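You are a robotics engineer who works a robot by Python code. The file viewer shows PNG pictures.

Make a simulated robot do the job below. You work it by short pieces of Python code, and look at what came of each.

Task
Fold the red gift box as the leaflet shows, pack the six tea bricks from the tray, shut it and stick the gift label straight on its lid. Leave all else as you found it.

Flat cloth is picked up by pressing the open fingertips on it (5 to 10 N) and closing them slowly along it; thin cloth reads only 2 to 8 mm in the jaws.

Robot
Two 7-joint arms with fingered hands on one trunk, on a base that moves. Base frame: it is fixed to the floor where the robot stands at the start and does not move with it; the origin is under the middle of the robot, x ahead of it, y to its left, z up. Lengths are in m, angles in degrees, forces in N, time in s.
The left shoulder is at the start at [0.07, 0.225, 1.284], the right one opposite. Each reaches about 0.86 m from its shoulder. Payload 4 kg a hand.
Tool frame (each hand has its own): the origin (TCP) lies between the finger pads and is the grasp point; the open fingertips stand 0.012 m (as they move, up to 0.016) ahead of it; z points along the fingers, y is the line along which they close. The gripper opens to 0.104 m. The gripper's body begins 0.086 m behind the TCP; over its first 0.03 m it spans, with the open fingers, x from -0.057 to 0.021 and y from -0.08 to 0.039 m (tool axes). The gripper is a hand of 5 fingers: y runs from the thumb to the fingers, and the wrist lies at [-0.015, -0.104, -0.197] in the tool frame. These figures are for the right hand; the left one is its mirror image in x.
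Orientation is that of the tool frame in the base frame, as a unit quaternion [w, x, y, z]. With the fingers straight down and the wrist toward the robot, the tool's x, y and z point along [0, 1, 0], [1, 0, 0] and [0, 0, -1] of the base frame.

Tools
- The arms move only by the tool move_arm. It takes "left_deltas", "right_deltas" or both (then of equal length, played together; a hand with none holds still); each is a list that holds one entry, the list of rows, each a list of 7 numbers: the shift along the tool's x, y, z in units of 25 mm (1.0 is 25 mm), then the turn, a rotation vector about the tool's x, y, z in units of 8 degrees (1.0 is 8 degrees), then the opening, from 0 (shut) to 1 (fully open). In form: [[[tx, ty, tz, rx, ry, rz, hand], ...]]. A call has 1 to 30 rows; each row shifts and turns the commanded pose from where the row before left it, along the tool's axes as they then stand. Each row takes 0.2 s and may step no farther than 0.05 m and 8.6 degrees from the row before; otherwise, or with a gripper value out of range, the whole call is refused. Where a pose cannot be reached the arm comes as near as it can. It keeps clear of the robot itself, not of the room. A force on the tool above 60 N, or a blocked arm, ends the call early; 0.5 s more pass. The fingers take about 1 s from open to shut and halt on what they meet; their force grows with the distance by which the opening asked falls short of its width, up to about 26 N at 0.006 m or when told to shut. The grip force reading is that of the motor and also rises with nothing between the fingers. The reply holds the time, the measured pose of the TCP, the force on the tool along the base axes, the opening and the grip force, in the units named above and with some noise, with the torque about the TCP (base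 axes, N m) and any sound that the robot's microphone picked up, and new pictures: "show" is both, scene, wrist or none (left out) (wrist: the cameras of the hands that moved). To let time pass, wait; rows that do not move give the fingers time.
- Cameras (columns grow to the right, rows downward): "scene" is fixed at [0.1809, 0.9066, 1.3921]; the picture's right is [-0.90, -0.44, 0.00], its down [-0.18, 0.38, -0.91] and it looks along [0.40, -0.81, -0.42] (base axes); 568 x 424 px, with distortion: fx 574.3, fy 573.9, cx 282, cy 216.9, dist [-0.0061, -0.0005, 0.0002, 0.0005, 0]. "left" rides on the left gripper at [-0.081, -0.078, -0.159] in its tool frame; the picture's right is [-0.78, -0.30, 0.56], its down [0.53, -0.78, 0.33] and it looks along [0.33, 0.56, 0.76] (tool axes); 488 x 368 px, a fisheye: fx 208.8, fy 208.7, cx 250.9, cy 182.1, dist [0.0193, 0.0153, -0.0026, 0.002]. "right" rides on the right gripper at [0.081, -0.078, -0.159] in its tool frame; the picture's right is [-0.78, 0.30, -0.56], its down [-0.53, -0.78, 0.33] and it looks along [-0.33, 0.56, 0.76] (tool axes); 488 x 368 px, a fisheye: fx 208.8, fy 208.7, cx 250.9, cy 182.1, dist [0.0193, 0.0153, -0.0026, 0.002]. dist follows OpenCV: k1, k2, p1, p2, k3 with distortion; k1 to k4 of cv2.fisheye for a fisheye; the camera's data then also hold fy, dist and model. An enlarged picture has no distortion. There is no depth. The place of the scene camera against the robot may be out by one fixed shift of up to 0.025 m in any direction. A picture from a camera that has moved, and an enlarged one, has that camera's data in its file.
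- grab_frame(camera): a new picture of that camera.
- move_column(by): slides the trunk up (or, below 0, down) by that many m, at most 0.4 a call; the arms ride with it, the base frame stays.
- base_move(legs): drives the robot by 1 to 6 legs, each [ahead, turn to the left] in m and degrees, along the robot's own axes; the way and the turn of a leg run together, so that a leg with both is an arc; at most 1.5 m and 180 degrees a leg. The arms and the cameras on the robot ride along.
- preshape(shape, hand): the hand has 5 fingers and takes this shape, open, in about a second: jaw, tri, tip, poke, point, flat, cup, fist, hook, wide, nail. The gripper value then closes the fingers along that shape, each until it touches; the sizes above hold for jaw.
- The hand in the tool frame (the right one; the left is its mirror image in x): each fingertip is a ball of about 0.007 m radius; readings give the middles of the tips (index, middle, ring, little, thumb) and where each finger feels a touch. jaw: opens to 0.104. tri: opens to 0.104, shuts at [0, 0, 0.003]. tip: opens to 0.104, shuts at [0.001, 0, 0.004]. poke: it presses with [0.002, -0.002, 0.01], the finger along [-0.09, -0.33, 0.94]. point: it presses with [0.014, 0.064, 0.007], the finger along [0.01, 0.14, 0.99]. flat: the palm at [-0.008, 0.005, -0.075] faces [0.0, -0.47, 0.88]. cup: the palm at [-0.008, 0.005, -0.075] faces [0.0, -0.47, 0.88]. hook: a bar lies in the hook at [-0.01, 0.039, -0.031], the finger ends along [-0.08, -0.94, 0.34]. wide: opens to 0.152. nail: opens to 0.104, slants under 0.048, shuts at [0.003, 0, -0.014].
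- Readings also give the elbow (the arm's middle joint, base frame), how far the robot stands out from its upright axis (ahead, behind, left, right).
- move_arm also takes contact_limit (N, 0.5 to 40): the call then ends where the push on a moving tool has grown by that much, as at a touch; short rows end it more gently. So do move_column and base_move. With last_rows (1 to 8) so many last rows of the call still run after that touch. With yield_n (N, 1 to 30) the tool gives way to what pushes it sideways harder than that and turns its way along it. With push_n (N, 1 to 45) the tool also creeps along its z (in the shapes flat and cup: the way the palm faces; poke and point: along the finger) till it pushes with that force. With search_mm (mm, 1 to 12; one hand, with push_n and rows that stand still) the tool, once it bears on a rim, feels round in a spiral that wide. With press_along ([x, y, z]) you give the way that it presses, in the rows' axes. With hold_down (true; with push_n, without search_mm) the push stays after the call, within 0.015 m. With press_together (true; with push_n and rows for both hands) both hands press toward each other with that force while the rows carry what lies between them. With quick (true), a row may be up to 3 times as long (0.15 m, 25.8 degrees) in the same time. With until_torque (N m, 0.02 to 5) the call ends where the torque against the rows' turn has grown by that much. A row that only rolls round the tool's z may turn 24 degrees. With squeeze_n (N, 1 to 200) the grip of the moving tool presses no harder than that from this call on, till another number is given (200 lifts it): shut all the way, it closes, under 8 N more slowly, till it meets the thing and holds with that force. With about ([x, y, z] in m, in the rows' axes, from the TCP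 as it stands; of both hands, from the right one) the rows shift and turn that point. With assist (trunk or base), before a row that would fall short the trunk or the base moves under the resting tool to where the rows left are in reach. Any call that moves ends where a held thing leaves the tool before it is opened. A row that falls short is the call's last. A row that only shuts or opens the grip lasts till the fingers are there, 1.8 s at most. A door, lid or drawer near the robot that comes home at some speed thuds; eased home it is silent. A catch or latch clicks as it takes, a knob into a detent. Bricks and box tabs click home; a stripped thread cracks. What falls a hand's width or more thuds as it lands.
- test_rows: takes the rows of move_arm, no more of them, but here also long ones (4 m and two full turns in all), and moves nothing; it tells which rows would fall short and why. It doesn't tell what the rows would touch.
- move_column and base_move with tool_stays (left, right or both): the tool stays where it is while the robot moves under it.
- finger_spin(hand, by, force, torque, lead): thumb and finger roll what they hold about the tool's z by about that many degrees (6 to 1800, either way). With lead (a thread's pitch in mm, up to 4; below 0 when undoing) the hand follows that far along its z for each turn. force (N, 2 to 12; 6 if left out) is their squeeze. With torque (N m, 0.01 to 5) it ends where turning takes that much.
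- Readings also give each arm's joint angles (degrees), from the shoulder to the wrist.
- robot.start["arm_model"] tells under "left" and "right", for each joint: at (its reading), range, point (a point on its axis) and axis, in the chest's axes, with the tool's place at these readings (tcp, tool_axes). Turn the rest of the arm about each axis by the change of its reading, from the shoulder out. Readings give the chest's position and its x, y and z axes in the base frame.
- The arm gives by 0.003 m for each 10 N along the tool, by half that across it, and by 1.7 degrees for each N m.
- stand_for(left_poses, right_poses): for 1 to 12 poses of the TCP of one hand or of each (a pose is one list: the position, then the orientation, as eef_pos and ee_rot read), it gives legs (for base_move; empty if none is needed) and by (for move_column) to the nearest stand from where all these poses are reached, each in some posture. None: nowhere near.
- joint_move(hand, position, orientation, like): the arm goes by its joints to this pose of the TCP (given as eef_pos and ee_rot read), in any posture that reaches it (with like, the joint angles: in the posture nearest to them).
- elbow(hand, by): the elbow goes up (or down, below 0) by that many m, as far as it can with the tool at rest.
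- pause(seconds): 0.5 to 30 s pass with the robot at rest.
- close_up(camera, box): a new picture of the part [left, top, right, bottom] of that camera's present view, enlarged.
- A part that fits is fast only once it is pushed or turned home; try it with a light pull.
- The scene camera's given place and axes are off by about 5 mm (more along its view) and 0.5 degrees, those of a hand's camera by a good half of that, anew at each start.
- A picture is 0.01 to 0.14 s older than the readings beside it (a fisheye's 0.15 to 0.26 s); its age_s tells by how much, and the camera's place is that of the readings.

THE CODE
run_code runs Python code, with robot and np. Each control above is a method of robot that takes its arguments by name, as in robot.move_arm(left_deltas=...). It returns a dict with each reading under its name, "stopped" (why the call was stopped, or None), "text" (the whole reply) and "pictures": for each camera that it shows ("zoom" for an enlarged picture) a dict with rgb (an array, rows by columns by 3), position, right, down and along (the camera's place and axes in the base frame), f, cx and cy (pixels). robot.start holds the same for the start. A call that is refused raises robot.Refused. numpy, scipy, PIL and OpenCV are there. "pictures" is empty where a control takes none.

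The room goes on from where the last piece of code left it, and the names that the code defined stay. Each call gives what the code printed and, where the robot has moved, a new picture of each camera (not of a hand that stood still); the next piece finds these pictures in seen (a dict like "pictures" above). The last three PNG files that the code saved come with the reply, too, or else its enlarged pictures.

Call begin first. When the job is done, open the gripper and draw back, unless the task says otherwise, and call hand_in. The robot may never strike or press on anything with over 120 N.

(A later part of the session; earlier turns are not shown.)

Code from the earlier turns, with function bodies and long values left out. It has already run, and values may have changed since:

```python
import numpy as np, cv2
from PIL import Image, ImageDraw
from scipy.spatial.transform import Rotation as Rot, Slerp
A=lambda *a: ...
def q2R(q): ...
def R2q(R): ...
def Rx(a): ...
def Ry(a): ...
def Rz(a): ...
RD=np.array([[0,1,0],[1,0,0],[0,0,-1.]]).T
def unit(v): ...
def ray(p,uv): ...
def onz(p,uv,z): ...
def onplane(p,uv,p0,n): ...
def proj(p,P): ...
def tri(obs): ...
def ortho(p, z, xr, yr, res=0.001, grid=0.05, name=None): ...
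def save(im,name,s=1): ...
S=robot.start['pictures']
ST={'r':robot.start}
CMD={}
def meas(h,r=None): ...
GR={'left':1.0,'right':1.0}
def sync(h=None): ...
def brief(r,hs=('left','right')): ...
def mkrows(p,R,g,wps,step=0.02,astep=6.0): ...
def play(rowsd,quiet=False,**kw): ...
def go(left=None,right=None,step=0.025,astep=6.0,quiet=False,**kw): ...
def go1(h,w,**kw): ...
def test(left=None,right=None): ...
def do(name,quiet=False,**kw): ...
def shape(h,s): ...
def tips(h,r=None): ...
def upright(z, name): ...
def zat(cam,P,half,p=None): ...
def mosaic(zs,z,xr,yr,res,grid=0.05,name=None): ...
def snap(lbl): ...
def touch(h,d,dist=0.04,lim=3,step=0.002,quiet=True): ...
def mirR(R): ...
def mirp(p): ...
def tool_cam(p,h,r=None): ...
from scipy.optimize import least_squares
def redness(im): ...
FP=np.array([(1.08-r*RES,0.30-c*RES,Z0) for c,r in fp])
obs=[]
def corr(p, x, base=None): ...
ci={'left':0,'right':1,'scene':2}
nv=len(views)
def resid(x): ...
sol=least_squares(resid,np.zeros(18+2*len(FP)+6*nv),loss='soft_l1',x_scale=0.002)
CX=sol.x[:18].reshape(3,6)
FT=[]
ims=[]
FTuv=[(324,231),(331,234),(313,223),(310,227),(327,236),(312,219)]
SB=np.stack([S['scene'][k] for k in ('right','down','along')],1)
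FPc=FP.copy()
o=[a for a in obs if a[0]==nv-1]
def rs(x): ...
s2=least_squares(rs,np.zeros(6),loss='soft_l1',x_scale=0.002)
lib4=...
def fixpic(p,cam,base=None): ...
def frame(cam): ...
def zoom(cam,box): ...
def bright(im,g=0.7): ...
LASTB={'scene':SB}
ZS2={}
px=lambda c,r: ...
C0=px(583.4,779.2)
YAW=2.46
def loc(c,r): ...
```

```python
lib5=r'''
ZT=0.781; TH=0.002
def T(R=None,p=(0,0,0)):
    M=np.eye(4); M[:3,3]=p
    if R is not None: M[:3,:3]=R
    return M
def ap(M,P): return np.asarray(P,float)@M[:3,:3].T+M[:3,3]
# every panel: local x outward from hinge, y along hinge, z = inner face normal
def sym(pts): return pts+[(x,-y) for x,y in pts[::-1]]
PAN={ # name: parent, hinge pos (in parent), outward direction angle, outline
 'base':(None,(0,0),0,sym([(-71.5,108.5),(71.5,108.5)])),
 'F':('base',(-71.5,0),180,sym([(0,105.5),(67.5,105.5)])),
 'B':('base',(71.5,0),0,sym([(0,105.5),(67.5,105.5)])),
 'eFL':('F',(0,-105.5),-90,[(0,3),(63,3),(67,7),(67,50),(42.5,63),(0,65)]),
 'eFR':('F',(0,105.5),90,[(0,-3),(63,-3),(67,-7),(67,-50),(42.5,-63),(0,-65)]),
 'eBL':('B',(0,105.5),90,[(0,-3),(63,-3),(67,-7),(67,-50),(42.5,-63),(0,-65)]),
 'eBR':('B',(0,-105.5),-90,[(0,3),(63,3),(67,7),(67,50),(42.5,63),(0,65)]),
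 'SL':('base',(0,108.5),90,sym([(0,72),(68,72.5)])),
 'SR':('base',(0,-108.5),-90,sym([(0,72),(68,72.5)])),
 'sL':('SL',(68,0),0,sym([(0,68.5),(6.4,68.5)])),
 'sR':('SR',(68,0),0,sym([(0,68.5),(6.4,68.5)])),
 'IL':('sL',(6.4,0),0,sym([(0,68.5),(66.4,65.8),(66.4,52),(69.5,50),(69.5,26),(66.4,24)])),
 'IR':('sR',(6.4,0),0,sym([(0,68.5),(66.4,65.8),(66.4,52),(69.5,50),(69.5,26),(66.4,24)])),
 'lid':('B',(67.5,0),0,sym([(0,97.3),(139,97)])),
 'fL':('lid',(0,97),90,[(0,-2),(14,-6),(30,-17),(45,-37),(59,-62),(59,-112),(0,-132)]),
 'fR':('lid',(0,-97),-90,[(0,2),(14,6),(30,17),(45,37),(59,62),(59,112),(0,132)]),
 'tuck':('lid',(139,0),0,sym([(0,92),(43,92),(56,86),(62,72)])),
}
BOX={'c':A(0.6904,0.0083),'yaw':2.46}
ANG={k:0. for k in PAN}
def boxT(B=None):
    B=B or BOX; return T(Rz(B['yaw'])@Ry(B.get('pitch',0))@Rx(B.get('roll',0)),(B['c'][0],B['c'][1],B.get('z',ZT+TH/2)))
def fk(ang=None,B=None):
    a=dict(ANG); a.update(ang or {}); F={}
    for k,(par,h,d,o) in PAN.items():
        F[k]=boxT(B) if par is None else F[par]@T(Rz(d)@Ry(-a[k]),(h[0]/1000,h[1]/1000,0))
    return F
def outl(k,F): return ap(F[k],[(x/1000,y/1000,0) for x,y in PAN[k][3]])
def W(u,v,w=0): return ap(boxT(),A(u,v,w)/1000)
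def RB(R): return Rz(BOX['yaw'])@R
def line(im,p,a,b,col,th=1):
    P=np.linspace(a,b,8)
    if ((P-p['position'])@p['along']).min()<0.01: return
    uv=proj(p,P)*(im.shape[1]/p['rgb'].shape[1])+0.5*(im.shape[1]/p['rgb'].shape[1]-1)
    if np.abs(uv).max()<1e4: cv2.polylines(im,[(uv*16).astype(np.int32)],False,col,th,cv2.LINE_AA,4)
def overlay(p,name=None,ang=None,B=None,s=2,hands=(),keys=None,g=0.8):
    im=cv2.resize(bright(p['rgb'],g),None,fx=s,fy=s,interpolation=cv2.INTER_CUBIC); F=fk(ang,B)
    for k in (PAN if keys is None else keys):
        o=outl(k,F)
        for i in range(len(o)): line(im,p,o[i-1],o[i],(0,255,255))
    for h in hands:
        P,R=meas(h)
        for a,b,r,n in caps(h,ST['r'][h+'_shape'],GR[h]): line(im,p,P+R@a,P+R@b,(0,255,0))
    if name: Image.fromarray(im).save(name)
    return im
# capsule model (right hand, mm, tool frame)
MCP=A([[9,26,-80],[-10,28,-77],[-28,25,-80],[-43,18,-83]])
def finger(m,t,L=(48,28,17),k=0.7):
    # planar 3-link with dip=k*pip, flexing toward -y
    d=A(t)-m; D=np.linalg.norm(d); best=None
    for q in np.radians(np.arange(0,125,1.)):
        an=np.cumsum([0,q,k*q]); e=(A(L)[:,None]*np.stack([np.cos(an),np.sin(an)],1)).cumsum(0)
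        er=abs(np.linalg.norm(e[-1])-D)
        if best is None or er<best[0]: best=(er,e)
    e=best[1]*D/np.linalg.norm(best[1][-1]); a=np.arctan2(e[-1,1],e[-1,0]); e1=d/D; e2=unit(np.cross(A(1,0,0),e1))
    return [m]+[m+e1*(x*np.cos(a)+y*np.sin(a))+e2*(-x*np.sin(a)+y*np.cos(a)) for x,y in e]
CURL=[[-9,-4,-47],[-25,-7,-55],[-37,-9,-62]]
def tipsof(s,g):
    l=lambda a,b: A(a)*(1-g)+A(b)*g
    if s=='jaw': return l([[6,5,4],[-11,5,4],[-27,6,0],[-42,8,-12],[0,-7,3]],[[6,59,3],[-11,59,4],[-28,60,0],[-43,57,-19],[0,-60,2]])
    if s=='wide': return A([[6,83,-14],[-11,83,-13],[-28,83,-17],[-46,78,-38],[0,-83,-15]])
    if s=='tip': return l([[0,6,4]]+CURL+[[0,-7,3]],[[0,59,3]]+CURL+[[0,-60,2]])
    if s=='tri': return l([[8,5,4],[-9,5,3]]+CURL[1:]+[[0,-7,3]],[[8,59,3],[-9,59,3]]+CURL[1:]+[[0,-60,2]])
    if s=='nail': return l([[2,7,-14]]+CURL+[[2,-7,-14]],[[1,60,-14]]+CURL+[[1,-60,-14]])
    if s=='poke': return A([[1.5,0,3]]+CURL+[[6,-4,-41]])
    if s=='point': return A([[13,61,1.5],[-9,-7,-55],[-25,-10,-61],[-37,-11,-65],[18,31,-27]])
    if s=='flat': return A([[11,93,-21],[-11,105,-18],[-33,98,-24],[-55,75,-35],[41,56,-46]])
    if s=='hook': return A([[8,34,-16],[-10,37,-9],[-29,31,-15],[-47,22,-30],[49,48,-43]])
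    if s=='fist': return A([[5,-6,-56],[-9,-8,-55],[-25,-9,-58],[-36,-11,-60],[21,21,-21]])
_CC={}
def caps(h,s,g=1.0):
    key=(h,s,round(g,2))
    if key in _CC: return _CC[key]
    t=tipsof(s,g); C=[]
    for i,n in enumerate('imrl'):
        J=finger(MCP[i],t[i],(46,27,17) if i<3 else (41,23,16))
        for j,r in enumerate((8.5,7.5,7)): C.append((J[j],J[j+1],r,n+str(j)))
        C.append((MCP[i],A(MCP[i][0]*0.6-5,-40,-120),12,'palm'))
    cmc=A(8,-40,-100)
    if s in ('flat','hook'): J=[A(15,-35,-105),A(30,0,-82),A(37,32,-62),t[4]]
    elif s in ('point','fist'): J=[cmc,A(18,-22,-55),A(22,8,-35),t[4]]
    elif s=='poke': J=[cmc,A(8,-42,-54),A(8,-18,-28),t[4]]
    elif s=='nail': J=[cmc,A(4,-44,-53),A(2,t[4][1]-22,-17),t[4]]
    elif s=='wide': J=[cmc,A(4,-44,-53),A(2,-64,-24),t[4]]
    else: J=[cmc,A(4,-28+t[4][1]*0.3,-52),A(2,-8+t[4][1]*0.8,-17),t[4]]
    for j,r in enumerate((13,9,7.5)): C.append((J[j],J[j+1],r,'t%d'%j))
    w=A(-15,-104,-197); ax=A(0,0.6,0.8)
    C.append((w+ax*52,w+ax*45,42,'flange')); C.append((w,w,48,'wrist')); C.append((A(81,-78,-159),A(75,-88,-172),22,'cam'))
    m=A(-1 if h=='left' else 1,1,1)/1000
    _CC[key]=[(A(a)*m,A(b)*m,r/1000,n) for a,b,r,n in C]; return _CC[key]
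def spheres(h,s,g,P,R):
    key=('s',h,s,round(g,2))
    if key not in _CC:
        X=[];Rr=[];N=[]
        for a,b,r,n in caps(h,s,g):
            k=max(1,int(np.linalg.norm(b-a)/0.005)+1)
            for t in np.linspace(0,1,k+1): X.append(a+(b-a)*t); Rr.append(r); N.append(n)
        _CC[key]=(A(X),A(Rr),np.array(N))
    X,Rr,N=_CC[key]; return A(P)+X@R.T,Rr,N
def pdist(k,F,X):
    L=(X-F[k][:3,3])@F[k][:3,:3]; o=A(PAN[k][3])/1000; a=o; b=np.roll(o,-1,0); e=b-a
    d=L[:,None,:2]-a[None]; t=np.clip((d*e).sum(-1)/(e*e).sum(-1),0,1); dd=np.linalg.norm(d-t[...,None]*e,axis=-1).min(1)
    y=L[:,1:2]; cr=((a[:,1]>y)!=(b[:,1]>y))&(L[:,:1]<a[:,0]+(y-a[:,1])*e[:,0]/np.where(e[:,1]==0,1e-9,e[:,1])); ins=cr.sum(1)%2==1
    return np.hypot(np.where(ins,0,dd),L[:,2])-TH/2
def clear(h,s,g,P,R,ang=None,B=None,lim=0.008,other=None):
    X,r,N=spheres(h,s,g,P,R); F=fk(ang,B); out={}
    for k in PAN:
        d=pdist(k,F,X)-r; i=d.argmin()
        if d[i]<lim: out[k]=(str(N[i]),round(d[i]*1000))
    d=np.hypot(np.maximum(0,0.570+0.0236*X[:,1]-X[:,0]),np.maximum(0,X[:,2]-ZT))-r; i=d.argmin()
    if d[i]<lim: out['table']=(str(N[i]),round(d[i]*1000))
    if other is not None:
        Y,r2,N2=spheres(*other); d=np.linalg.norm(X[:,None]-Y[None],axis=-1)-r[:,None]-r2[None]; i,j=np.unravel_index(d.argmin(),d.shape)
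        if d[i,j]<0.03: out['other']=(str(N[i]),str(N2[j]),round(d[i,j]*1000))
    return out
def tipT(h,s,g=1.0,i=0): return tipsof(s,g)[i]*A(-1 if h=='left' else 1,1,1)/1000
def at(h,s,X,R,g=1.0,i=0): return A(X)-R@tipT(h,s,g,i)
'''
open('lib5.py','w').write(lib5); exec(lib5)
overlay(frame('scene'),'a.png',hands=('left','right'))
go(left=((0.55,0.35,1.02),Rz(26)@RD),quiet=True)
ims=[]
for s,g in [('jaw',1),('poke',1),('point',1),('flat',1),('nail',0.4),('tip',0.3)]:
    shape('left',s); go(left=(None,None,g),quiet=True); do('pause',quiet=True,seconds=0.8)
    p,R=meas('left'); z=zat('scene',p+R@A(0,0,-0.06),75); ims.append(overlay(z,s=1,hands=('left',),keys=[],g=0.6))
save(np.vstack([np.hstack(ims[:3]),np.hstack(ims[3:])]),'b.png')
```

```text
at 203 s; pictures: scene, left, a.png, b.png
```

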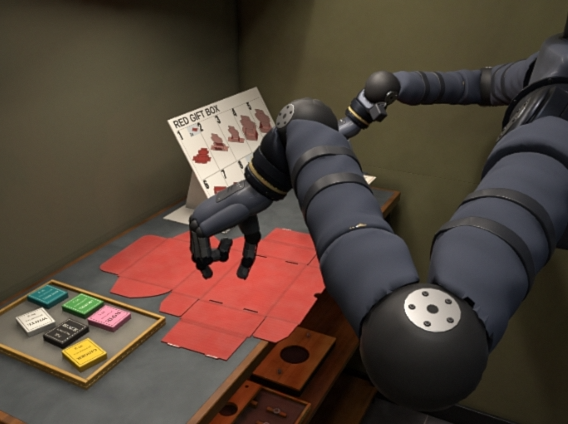

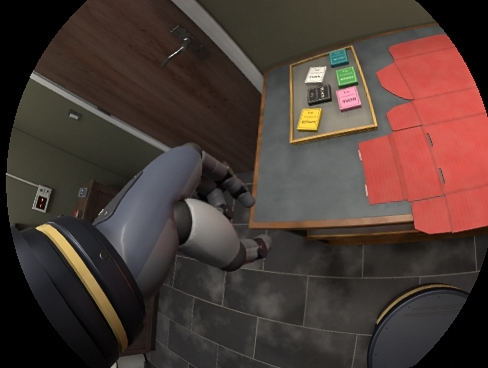

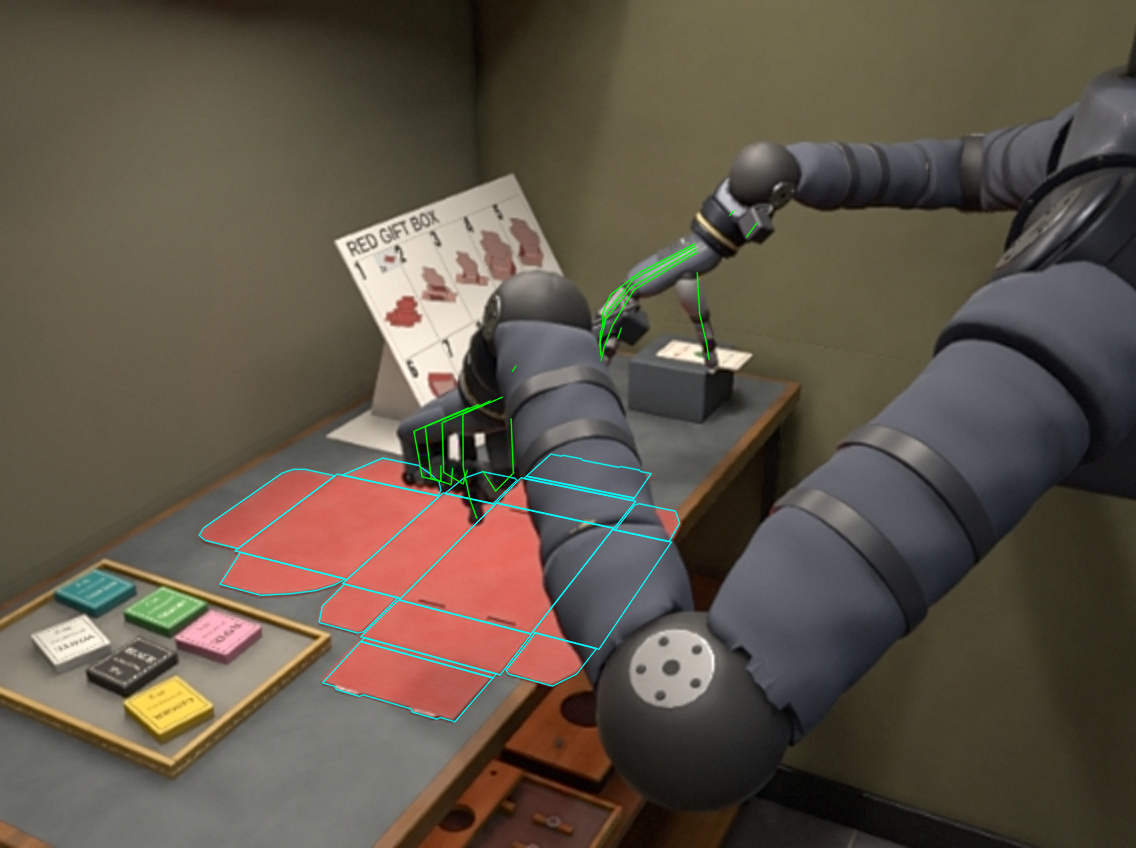

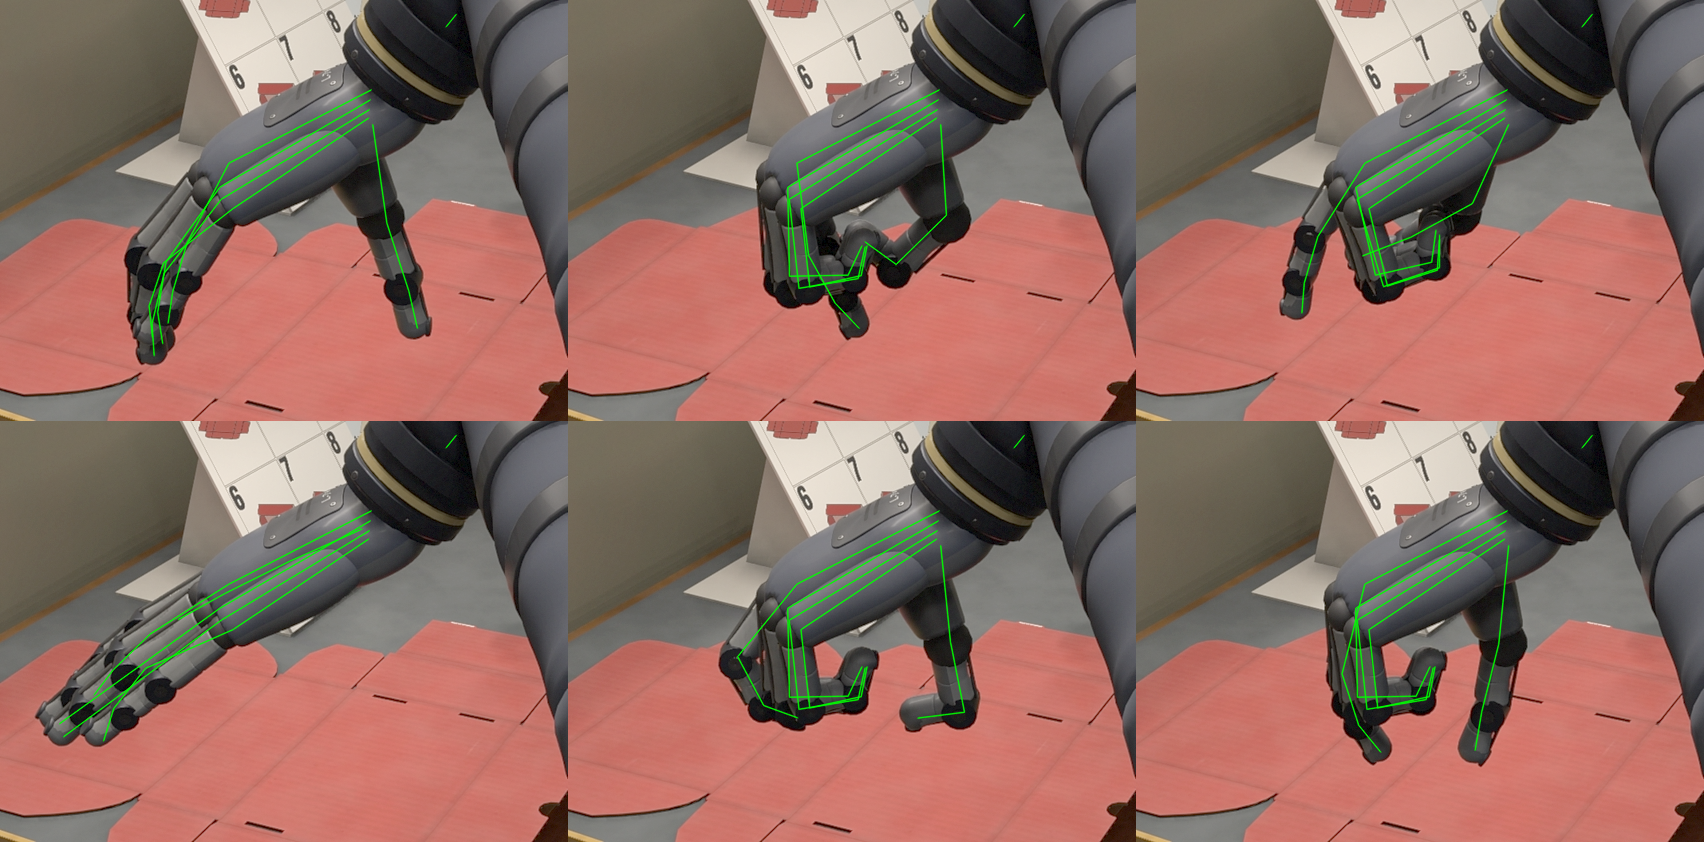

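```python
MCP=A([[9,30,-76],[-10,31,-74],[-28,28,-76],[-43,22,-77]]); _CC.clear()
shape('left','poke'); shape('right','flat')
RLh=RB(Rz(-70)@RD); PLh=at('left','poke',W(35,30,8),RLh)
RRf=RB(Rz(25)@Ry(-20)@RD)
def fw_tip(th,r=52,v=-25): 
    t=np.radians(th); return W(-71.5-r*np.cos(t)-8*np.sin(t),v,r*np.sin(t)-8*np.cos(t))
pts=[(W(-160,-25,-14),0),(W(-131,-25,-14),0),(W(-131,-25,9),16)]+[(fw_tip(t),t) for t in (25,45,70,90,120,140)]
for X,t in pts:
    P=at('right','flat',X,RRf,i=1); print(t,X,clear('right','flat',1,P,RRf,{'F':t},other=('left','poke',1,PLh,RLh)),clear('left','poke',1,PLh,RLh,{'F':t}))
test(left=[(PLh+A(0,0,0.1),RLh),(PLh,RLh)],right=[(at('right','flat',W(-190,-25,60),RRf,i=1),RRf)]+[(at('right','flat',X,RRf,i=1),RRf) for X,t in pts]);
```

```text
0 [ 0.5316 -0.0235  0.768 ] {} {'base': ('i2', 0), 'table': ('i2', 2)}
0 [ 0.5606 -0.0223  0.768 ] {'F': ('r1', -6), 'table': ('r2', -1)} {'base': ('i2', 0), 'table': ('i2', 2)}
16 [ 0.5606 -0.0223  0.791 ] {'F': ('r2', -7), 'table': ('m2', 6)} {'base': ('i2', 0), 'table': ('i2', 2)}
25 [ 0.5696 -0.0219  0.7967] {'F': ('r1', -8)} {'base': ('i2', 0), 'table': ('i2', 2)}
45 [ 0.5777 -0.0216  0.8131] {'F': ('r2', -3)} {'base': ('i2', 0), 'table': ('i2', 2)}
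70 [ 0.5948 -0.0208  0.8281] {'F': ('r2', -2)} {'base': ('i2', 0), 'table': ('i2', 2)}
90 [ 0.612  -0.0201  0.834 ] {'F': ('r2', -1)} {'base': ('i2', 0), 'table': ('i2', 2)}
120 [ 0.6391 -0.0189  0.831 ] {'F': ('m2', 0)} {'base': ('i2', 0), 'table': ('i2', 2)}
140 [ 0.6547 -0.0183  0.8216] {'F': ('m2', 0)} {'base': ('i2', 0), 'table': ('i2', 2)}
every row is in reach
left fingertips at the last pose, as now bent (base frame): [[0.725, 0.038, 0.791], [0.733, 0.047, 0.841], [0.747, 0.056, 0.849], [0.758, 0.061, 0.856], [0.72, 0.04, 0.835]]
right fingertips at the last pose, as now bent (base frame): [[0.634, -0.003, 0.818], [0.654, -0.018, 0.818], [0.655, -0.041, 0.82], [0.644, -0.071, 0.824], [0.577, 0.009, 0.829]]
at 205 s; pictures: scene, right, left
```

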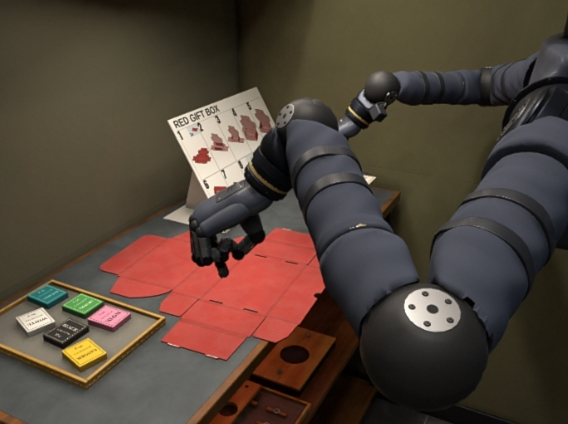

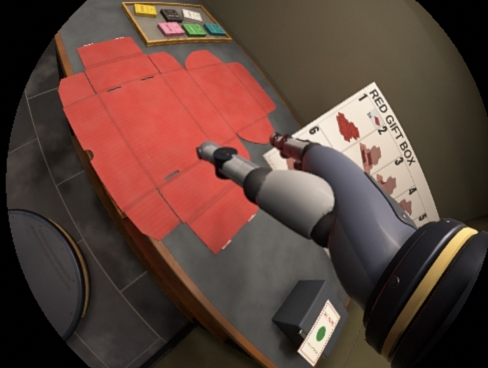

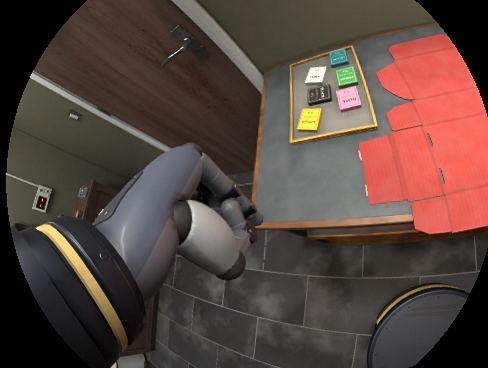

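```python
def press(h,N=8,d=(0,0,-1),dist=0.02,maxx=0.008,verbose=True):
    # approach till touch, then deepen in small steps till the force is N
    d=unit(d); r=do('pause',quiet=True,seconds=0.5); F0=A(r[h+'_force'])
    p,R=CMD[h]; r=robot.move_arm(**{h+'_deltas':[mkrows(p,R,GR[h],[(p+d*dist,R)],0.002)[0]]},contact_limit=2.5); ST['r']=r
    if not r['stopped']: CMD[h]=(p+d*dist,R); print('no touch'); brief(r,(h,)); return False
    pm=meas(h)[0]; CMD[h]=(p+d*((pm-p)@d),R); tot=0
    while tot<maxx:
        r=do('pause',quiet=True,seconds=0.5); f=-(A(r[h+'_force'])-F0)@d
        if f>N-1: break
        s=float(np.clip((N-f)*0.00035,0.0005,0.002)); go1(h,(CMD[h][0]+d*s,R),quiet=True); tot+=s
    if verbose: print('pressed',round(f,1),'extra',round(tot,4)); brief(r,(h,))
    return True
RRf=RB(Rz(15)@Ry(-22)@RD)
PR=lambda X: (at('right','flat',X,RRf,i=1),RRf)
go(left=[(PLh+A(-0.02,0.05,0.12),RLh),(PLh+A(0,0,0.012),RLh)],right=[PR(W(-190,-80,120)),PR(W(-175,-25,30))],quiet=True)
press('left',9)
go(right=[PR(W(-175,-25,-18))],quiet=True)
go(right=[PR(W(-135,-25,-18))],step=0.005,contact_limit=4)
print(tips('right'))
save(zat('left',W(-120,-25,0),60)['rgb'],'a.png',2)
```

```text
no touch
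t=210.4 stop=None
 L p=[0.6186 0.2347 0.9524] z=[-0. -0. -1.] y=[ 0.97 -0.26 -0.  ] F=[0.2, -0.3, 0.6] op=0.0000 gf=0.1
   | left joints allow a turn about the tool's z of: [210.0, -50.0]
t=213.4 stop=None
 R p=[ 0.5421 -0.1399  0.839 ] z=[ 0.2   0.07 -0.98] y=[0.91 0.34 0.21] F=[0.2, 0.3, -0.2] op=0.0001 gf=0.0
   | right joints allow a turn about the tool's z of: [100.0, -60.0]
[[ 0.6219 -0.0986  0.8827]
 [ 0.6395 -0.1156  0.8809]
 [ 0.6381 -0.1389  0.8834]
 [ 0.6232 -0.1671  0.8928]
 [ 0.5698 -0.0863  0.8968]]
at 213 s; pictures: scene, right, left, a.png
```

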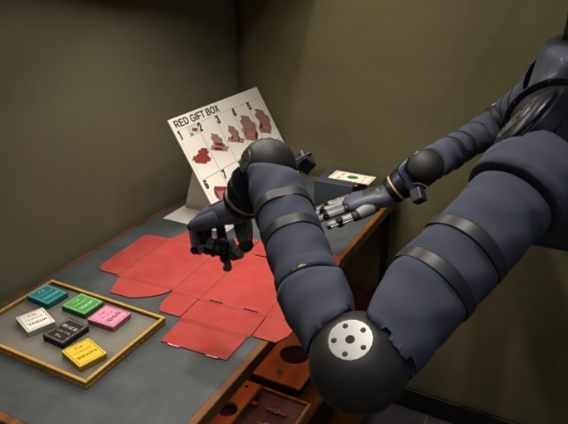

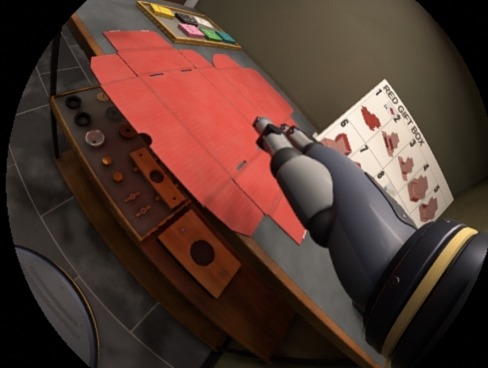

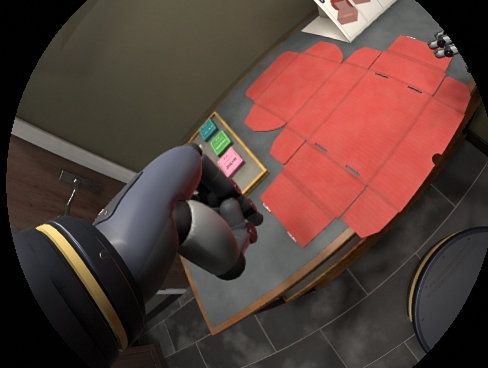

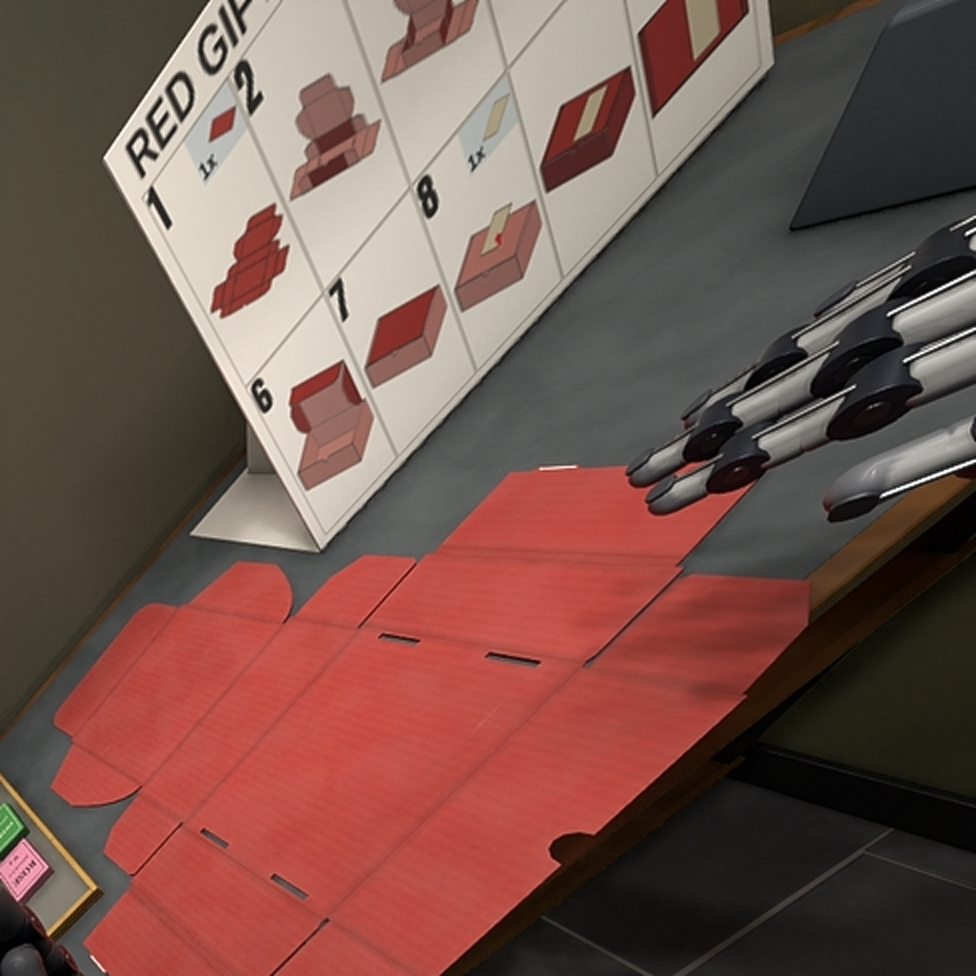

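```python
print(CMD)
class Halt(Exception): pass
_play=play
def play(rowsd,quiet=False,tol=0.008,**kw):
    r=_play(rowsd,quiet=quiet,**kw)
    for h in rowsd:
        p,R=meas(h); e=np.linalg.norm(p-CMD[h][0]); a=np.degrees(np.linalg.norm(Rot.from_matrix(R.T@CMD[h][1]).as_rotvec()))
        if e>tol or a>4:
            print('OFF',h,p-CMD[h][0],a); brief(r); raise Halt(h)
    if r['stopped'] and not any(k in kw for k in ('contact_limit','until_torque')): raise Halt(r['stopped'])
    return r
sync()
r=go(left=[(PLh+A(-0.02,0.05,0.12),RLh)]); print(r['text'])
```

```text
{'left': (array([0.7255, 0.0403, 0.785 ]), array([[ 0.9241,  0.382 ,  0.    ],
       [ 0.382 , -0.9241,  0.    ],
       [-0.    , -0.    , -1.    ]])), 'right': (array([ 0.4669, -0.0392,  0.708 ]), array([[-0.3   ,  0.8845,  0.3573],
       [ 0.9539,  0.2782,  0.1124],
       [ 0.    ,  0.3746, -0.9272]]))}
t=215.8 stop=None
 L p=[0.7054 0.0903 0.915 ] z=[ 0.   -0.01 -1.  ] y=[ 0.39 -0.92  0.01] F=[0.0, 0.5, 0.4] op=0.0000 gf=0.0
   | left joints allow a turn about the tool's z of: [100.0, -110.0]
t: 215.8
left_eef_pos: [0.7054, 0.0903, 0.915]
left_ee_rot: [0.003, 0.98, 0.197, 0.0]
left_force: [0.0, 0.5, 0.4]
left_torque: [-0.01, -0.01, 0.02]
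left_opening: 0.0
left_grip_force: 0.0
left_shape: poke
left_fingertips: [[-0.0025, 0.0017, 0.0027], [0.009, -0.0036, -0.0473], [0.0255, -0.0065, -0.0543], [0.0359, -0.0084, -0.0623], [-0.0059, -0.0032, -0.0412]]
left_joint angles: [52.8, 28.9, -48.0, 85.2, 72.4, -72.6, -28.5]
left_elbow: [0.4319, 0.3704, 1.035]
right_eef_pos: [0.5416, -0.1397, 0.8391]
right_ee_rot: [0.064, 0.566, 0.817, 0.086]
right_force: [-0.1, -0.4, -0.4]
right_torque: [0.02, 0.0, -0.03]
right_opening: 0.0001
right_grip_force: 0.0
right_shape: flat
right_fingertips: [[0.0104, 0.0965, -0.0238], [-0.0117, 0.1064, -0.0196], [-0.0331, 0.0976, -0.0239], [-0.0545, 0.0756, -0.0366], [0.0401, 0.0561, -0.0472]]
right_joint angles: [34.0, 57.3, -73.6, 132.2, 3.2, -59.0, 66.0]
right_elbow: [0.3034, -0.4912, 1.0467]
left joints allow a turn about the tool's z of: [100.0, -110.0]
trunk travel left (down, up): [-0.701, 0.239]
robot x, y, heading: [0.1209, 0.0008, -0.2]
stands out: [0.651, 0.27, 0.453, 0.561]
chest position: [0.1212, 0.0012, 1.2057]
chest axes: [[1.0, 0.0004, 0.0002], [-0.0004, 1.0, -0.0003], [-0.0002, 0.0003, 1.0]]
at 216 s; pictures: scene, left
```

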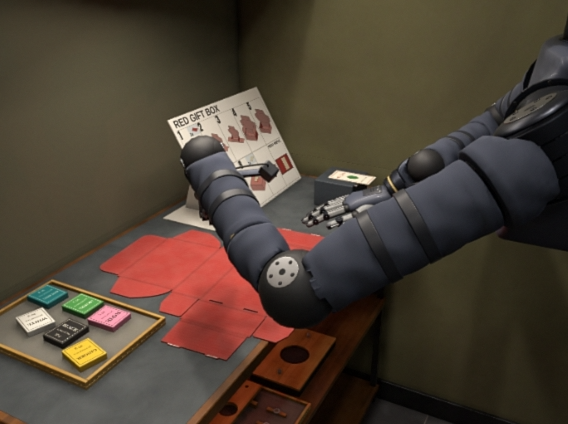

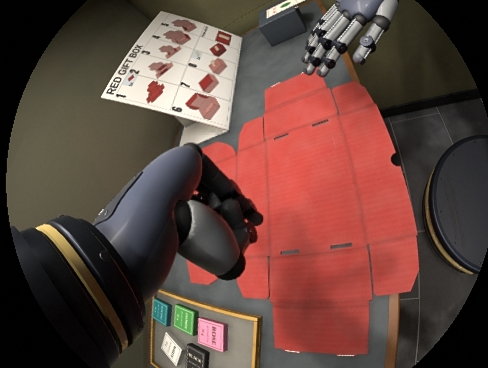

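```python
go(left=[(PLh+A(0,0,0.012),RLh)],quiet=True)
press('left',9)
w=[PR(W(-120,-60,60)),PR(W(-175,-25,30)),PR(W(-175,-25,-18))]
r=test(right=w)
if r['text'].startswith('every row'):
    go(right=w)
    go(right=[PR(W(-135,-25,-18))],step=0.005,contact_limit=4)
    print(tips('right'))
    save(zat('left',W(-120,-25,0),60)['rgb'],'a.png',2)
```

```text
pressed 9.4 extra 0.0064
t=225.4 stop=None
 L p=[0.7265 0.0413 0.7938] z=[ 0.01 -0.01 -1.  ] y=[ 0.39 -0.92  0.01] F=[-0.4, 0.6, 9.5] op=0.0000 gf=0.1
   | left_mean force: [0.24, -0.58, 8.19]
   | left_touch: [[-0.0047, 0.0039, 0.01], -, -, -, -]
   | right_mean force: [-0.08, -0.38, 0.08]
every row is in reach
right fingertips at the last pose, as now bent (base frame): [[0.499, -0.007, 0.766], [0.517, -0.025, 0.766], [0.513, -0.049, 0.767], [0.497, -0.077, 0.771], [0.447, 0.007, 0.773]]
t=228.5 stop=None
 R p=[ 0.4272 -0.0425  0.7098] z=[ 0.36  0.11 -0.93] y=[0.88 0.28 0.37] F=[-0.6, 0.6, 0.7] op=0.0001 gf=0.0
   | left_touch: [[-0.0045, 0.005, 0.0108], -, -, -, -]
   | right joints allow a turn about the tool's z of: [120.0, -120.0]
t=230.5 stop=None
 R p=[ 0.4663 -0.0389  0.7091] z=[ 0.36  0.11 -0.93] y=[0.89 0.28 0.37] F=[0.0, 0.0, -1.2] op=0.0001 gf=0.1
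   | left_touch: [[-0.0043, 0.0063, 0.011], -, -, -, -]
   | right joints allow a turn about the tool's z of: [110.0, -110.0]
[[ 0.5402 -0.0047  0.7671]
 [ 0.557  -0.0226  0.7669]
 [ 0.5541 -0.046   0.7677]
 [ 0.5365 -0.0739  0.7713]
 [ 0.4872  0.0098  0.7737]]
at 230 s; pictures: scene, right, left, a.png
```

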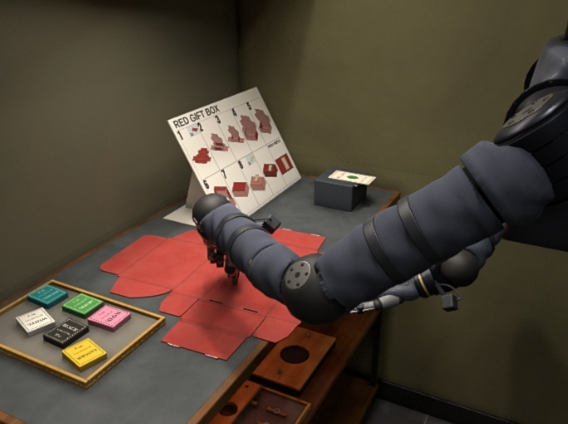

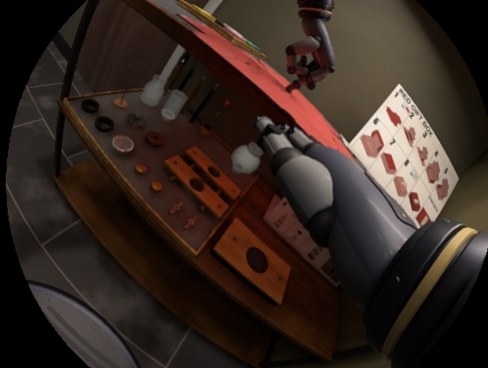

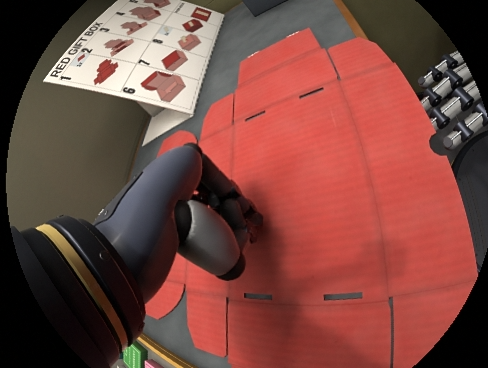

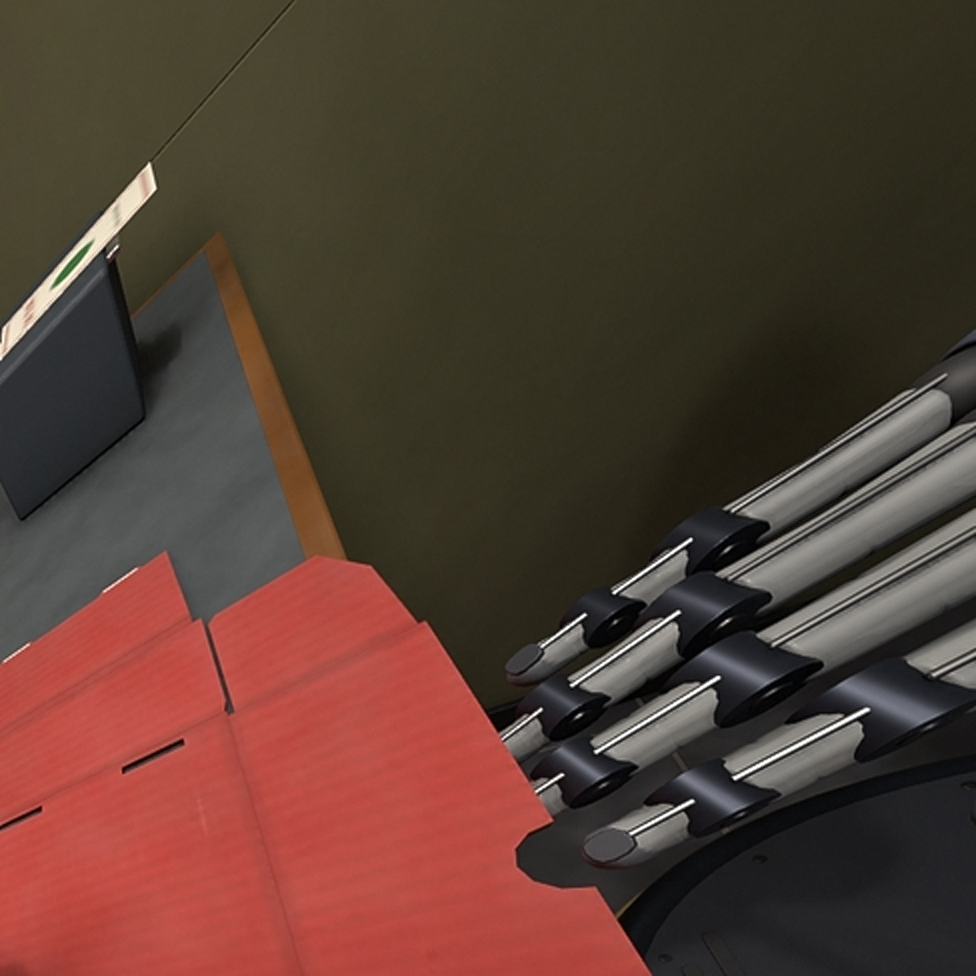

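```python
def mf(h,s=0.6):
    r=do('pause',quiet=True,seconds=s); return A(r[h+'_mean force'])
def tch(h):
    t=ST['r'].get(h+'_touch'); return t
print(mf('right',1))
for X in [W(-133,-25,-8),W(-133,-25,2),W(-130,-25,10),fw_tip(25),fw_tip(35),fw_tip(45)]:
    go(right=PR(X),step=0.004,quiet=True); print(X,mf('right'),tch('right'),ST['r']['left_mean force'])
overlay(frame('left'),'a.png',{'F':45})
```

```text
[0.24 0.18 0.12]
[ 0.5586 -0.0224  0.774 ] [-1.    0.   -0.87] [None, [-0.0119, 0.1065, -0.0293], None, None, None] [-2.29, 2.34, 11.0]
[ 0.5586 -0.0224  0.784 ] [-0.75 -0.53 -2.09] [None, [-0.0112, 0.1058, -0.03], None, None, None] [-1.92, 2.67, 11.42]
[ 0.5616 -0.0223  0.792 ] [-2.44 -1.06 -2.27] [None, [-0.0125, 0.1067, -0.0307], None, None, None] [-0.93, 3.23, 12.66]
[ 0.5696 -0.0219  0.7967] [-2.98 -0.85 -2.84] [None, [-0.0123, 0.1023, -0.0357], None, None, None] [0.12, 3.09, 13.86]
[ 0.5729 -0.0218  0.8053] [-3.38 -1.25 -2.82] [None, [-0.0149, 0.1091, -0.0249], [-0.0369, 0.1012, -0.0299], None, None] [0.86, 2.43, 13.74]
[ 0.5777 -0.0216  0.8131] [-3.31 -0.77 -3.16] [None, [-0.0142, 0.1109, -0.0212], [-0.0375, 0.1001, -0.0287], None, None] [0.93, 2.39, 15.05]
at 241 s; pictures: scene, right, left, a.png
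```

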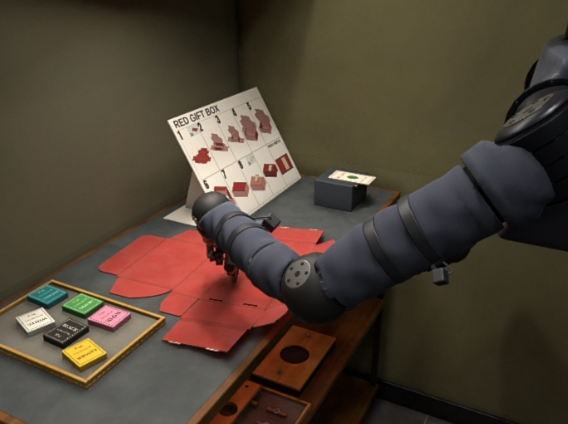

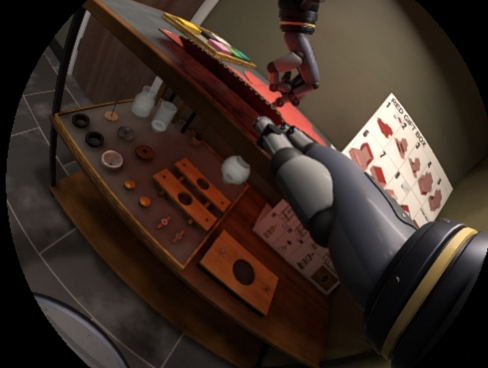

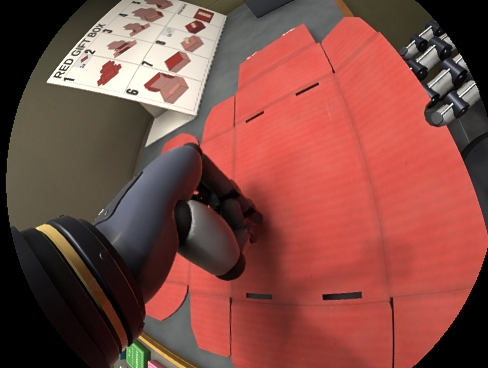

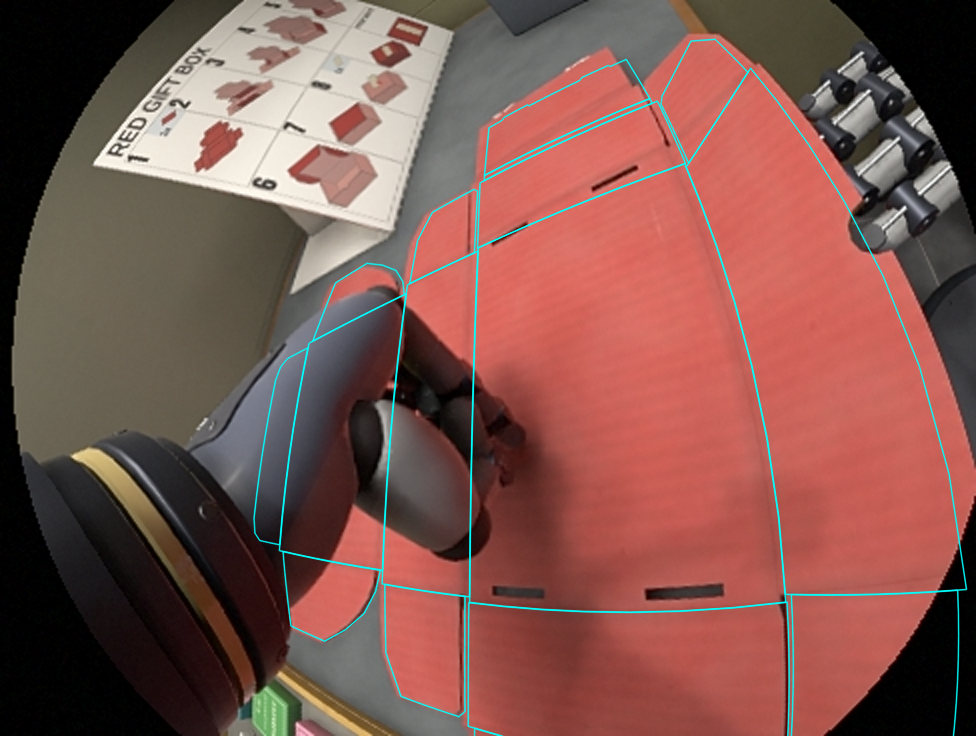

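```python
go(right=[PR(fw_tip(25)),PR(W(-133,-25,5)),PR(W(-135,-25,-12))],step=0.006,quiet=True); print(mf('right'),tch('right'),ST['r']['left_mean force'])
go(left=(CMD['left'][0]+A(0,0,0.02),RLh),step=0.005,quiet=True)
p=frame('left'); overlay(p,'a.png',{'F':0})
overlay(zat('right',W(-100,60,0),60),'b.png',{'F':0},s=2,g=0.6)
```

```text
[ 0.14 -0.13  0.12] None [1.09, 1.12, 10.19]
at 246 s; pictures: scene, right, left, a.png, b.png
```

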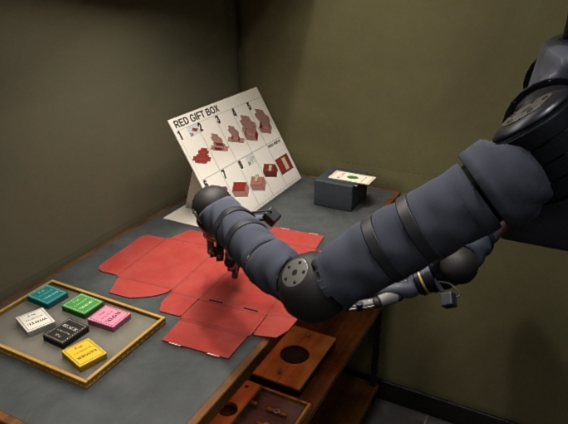

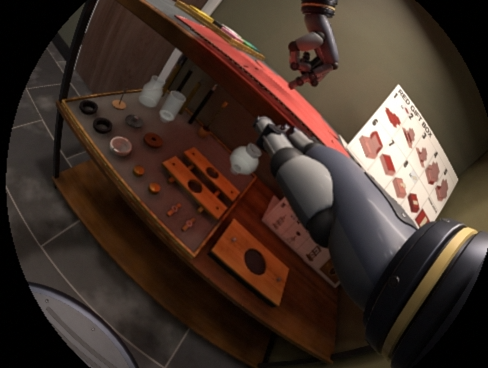

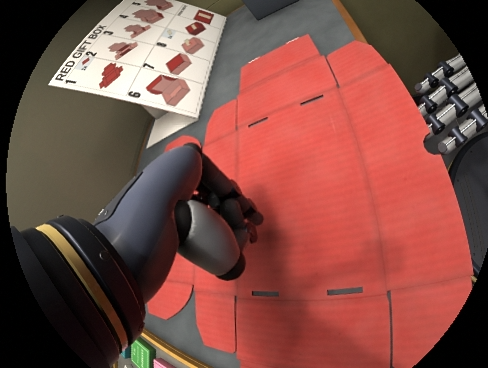

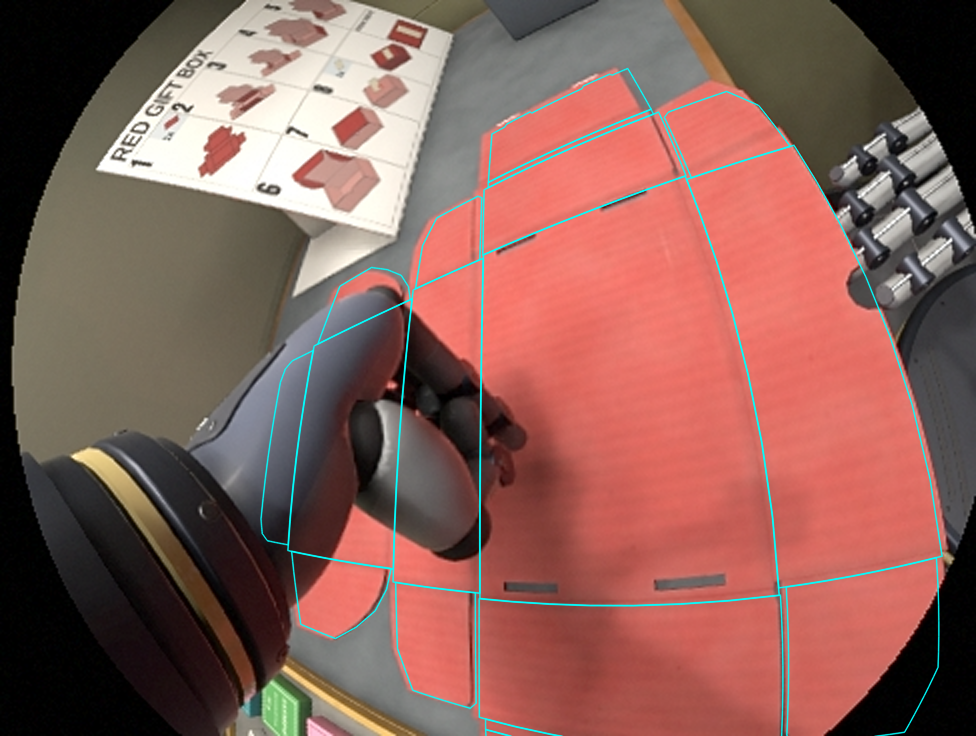

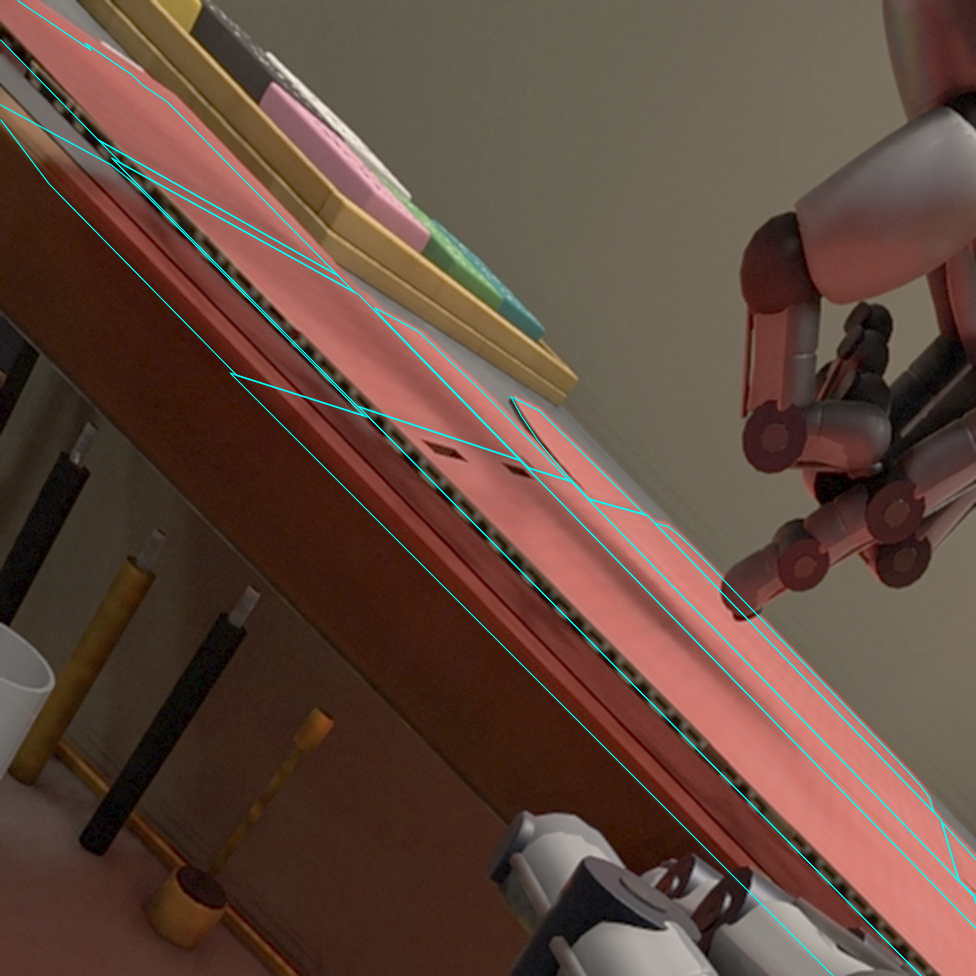

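```python
PLh=at('left','poke',W(-8,30,8),RLh)
for t in (110,120,130,140): print(t,clear('left','poke',1,PLh,RLh,{'F':t},lim=0.03))
go(left=(PLh+A(0,0,0.008),RLh),quiet=True); press('left',14,maxx=0.012)
for X,t in [(W(-133,-25,2),0),(W(-130,-25,10),0)]+[(fw_tip(t),t) for t in (25,35,45,55,65,75,85,95,105,112)]:
    go(right=PR(X),step=0.004,quiet=True); print(t,mf('right'),ST['r']['left_mean force'])
overlay(frame('left'),'a.png',{'F':112})
```

```text
110 {'base': ('i2', 0), 'F': ('t0', 6), 'eFL': ('t0', 30), 'table': ('i2', 2)}
120 {'base': ('i2', 0), 'F': ('t0', -3), 'eFL': ('t0', 27), 'table': ('i2', 2)}
130 {'base': ('i2', 0), 'F': ('t1', -6), 'eFL': ('t0', 27), 'table': ('i2', 2)}
140 {'base': ('i2', 0), 'F': ('t1', -10), 'table': ('i2', 2)}
pressed 13.4 extra 0.0094
t=254.6 stop=None
 L p=[0.6855 0.0378 0.7917] z=[ 0. -0. -1.] y=[ 0.39 -0.92  0.  ] F=[-0.1, 0.8, 12.3] op=0.0000 gf=0.1
   | left_mean force: [-0.1, 0.32, 11.05]
   | left_touch: [[-0.0063, -0.0024, 0.0086], -, -, -, -]
   | right_mean force: [0.35, 0.37, -0.08]
0 [-0.25  0.38 -0.74] [-2.71, 3.74, 14.73]
0 [-1.84 -0.55 -1.43] [-2.34, 2.71, 14.74]
25 [-1.82  0.12 -2.66] [2.49, -3.33, 12.94]
35 [-1.85  0.55 -4.04] [2.28, -2.74, 9.85]
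45 [-1.86 -0.5  -3.08] [2.38, -1.96, 8.71]
55 [-2.29 -0.7  -4.55] [1.64, -0.28, 9.83]
65 [-2.93 -0.35 -1.66] [2.58, -1.11, 9.05]
75 [-3.04 -0.6  -2.05] [2.21, -1.46, 9.36]
85 [-3.57 -0.3  -2.  ] [1.65, 0.03, 9.89]
95 [-2.91 -0.16 -1.75] [1.86, 0.0, 9.49]
105 [-3.07 -0.11 -0.81] [2.12, -0.08, 9.83]
112 [-2.65 -0.19  1.63] [2.59, -0.94, 8.91]
at 275 s; pictures: scene, right, left, a.png
```

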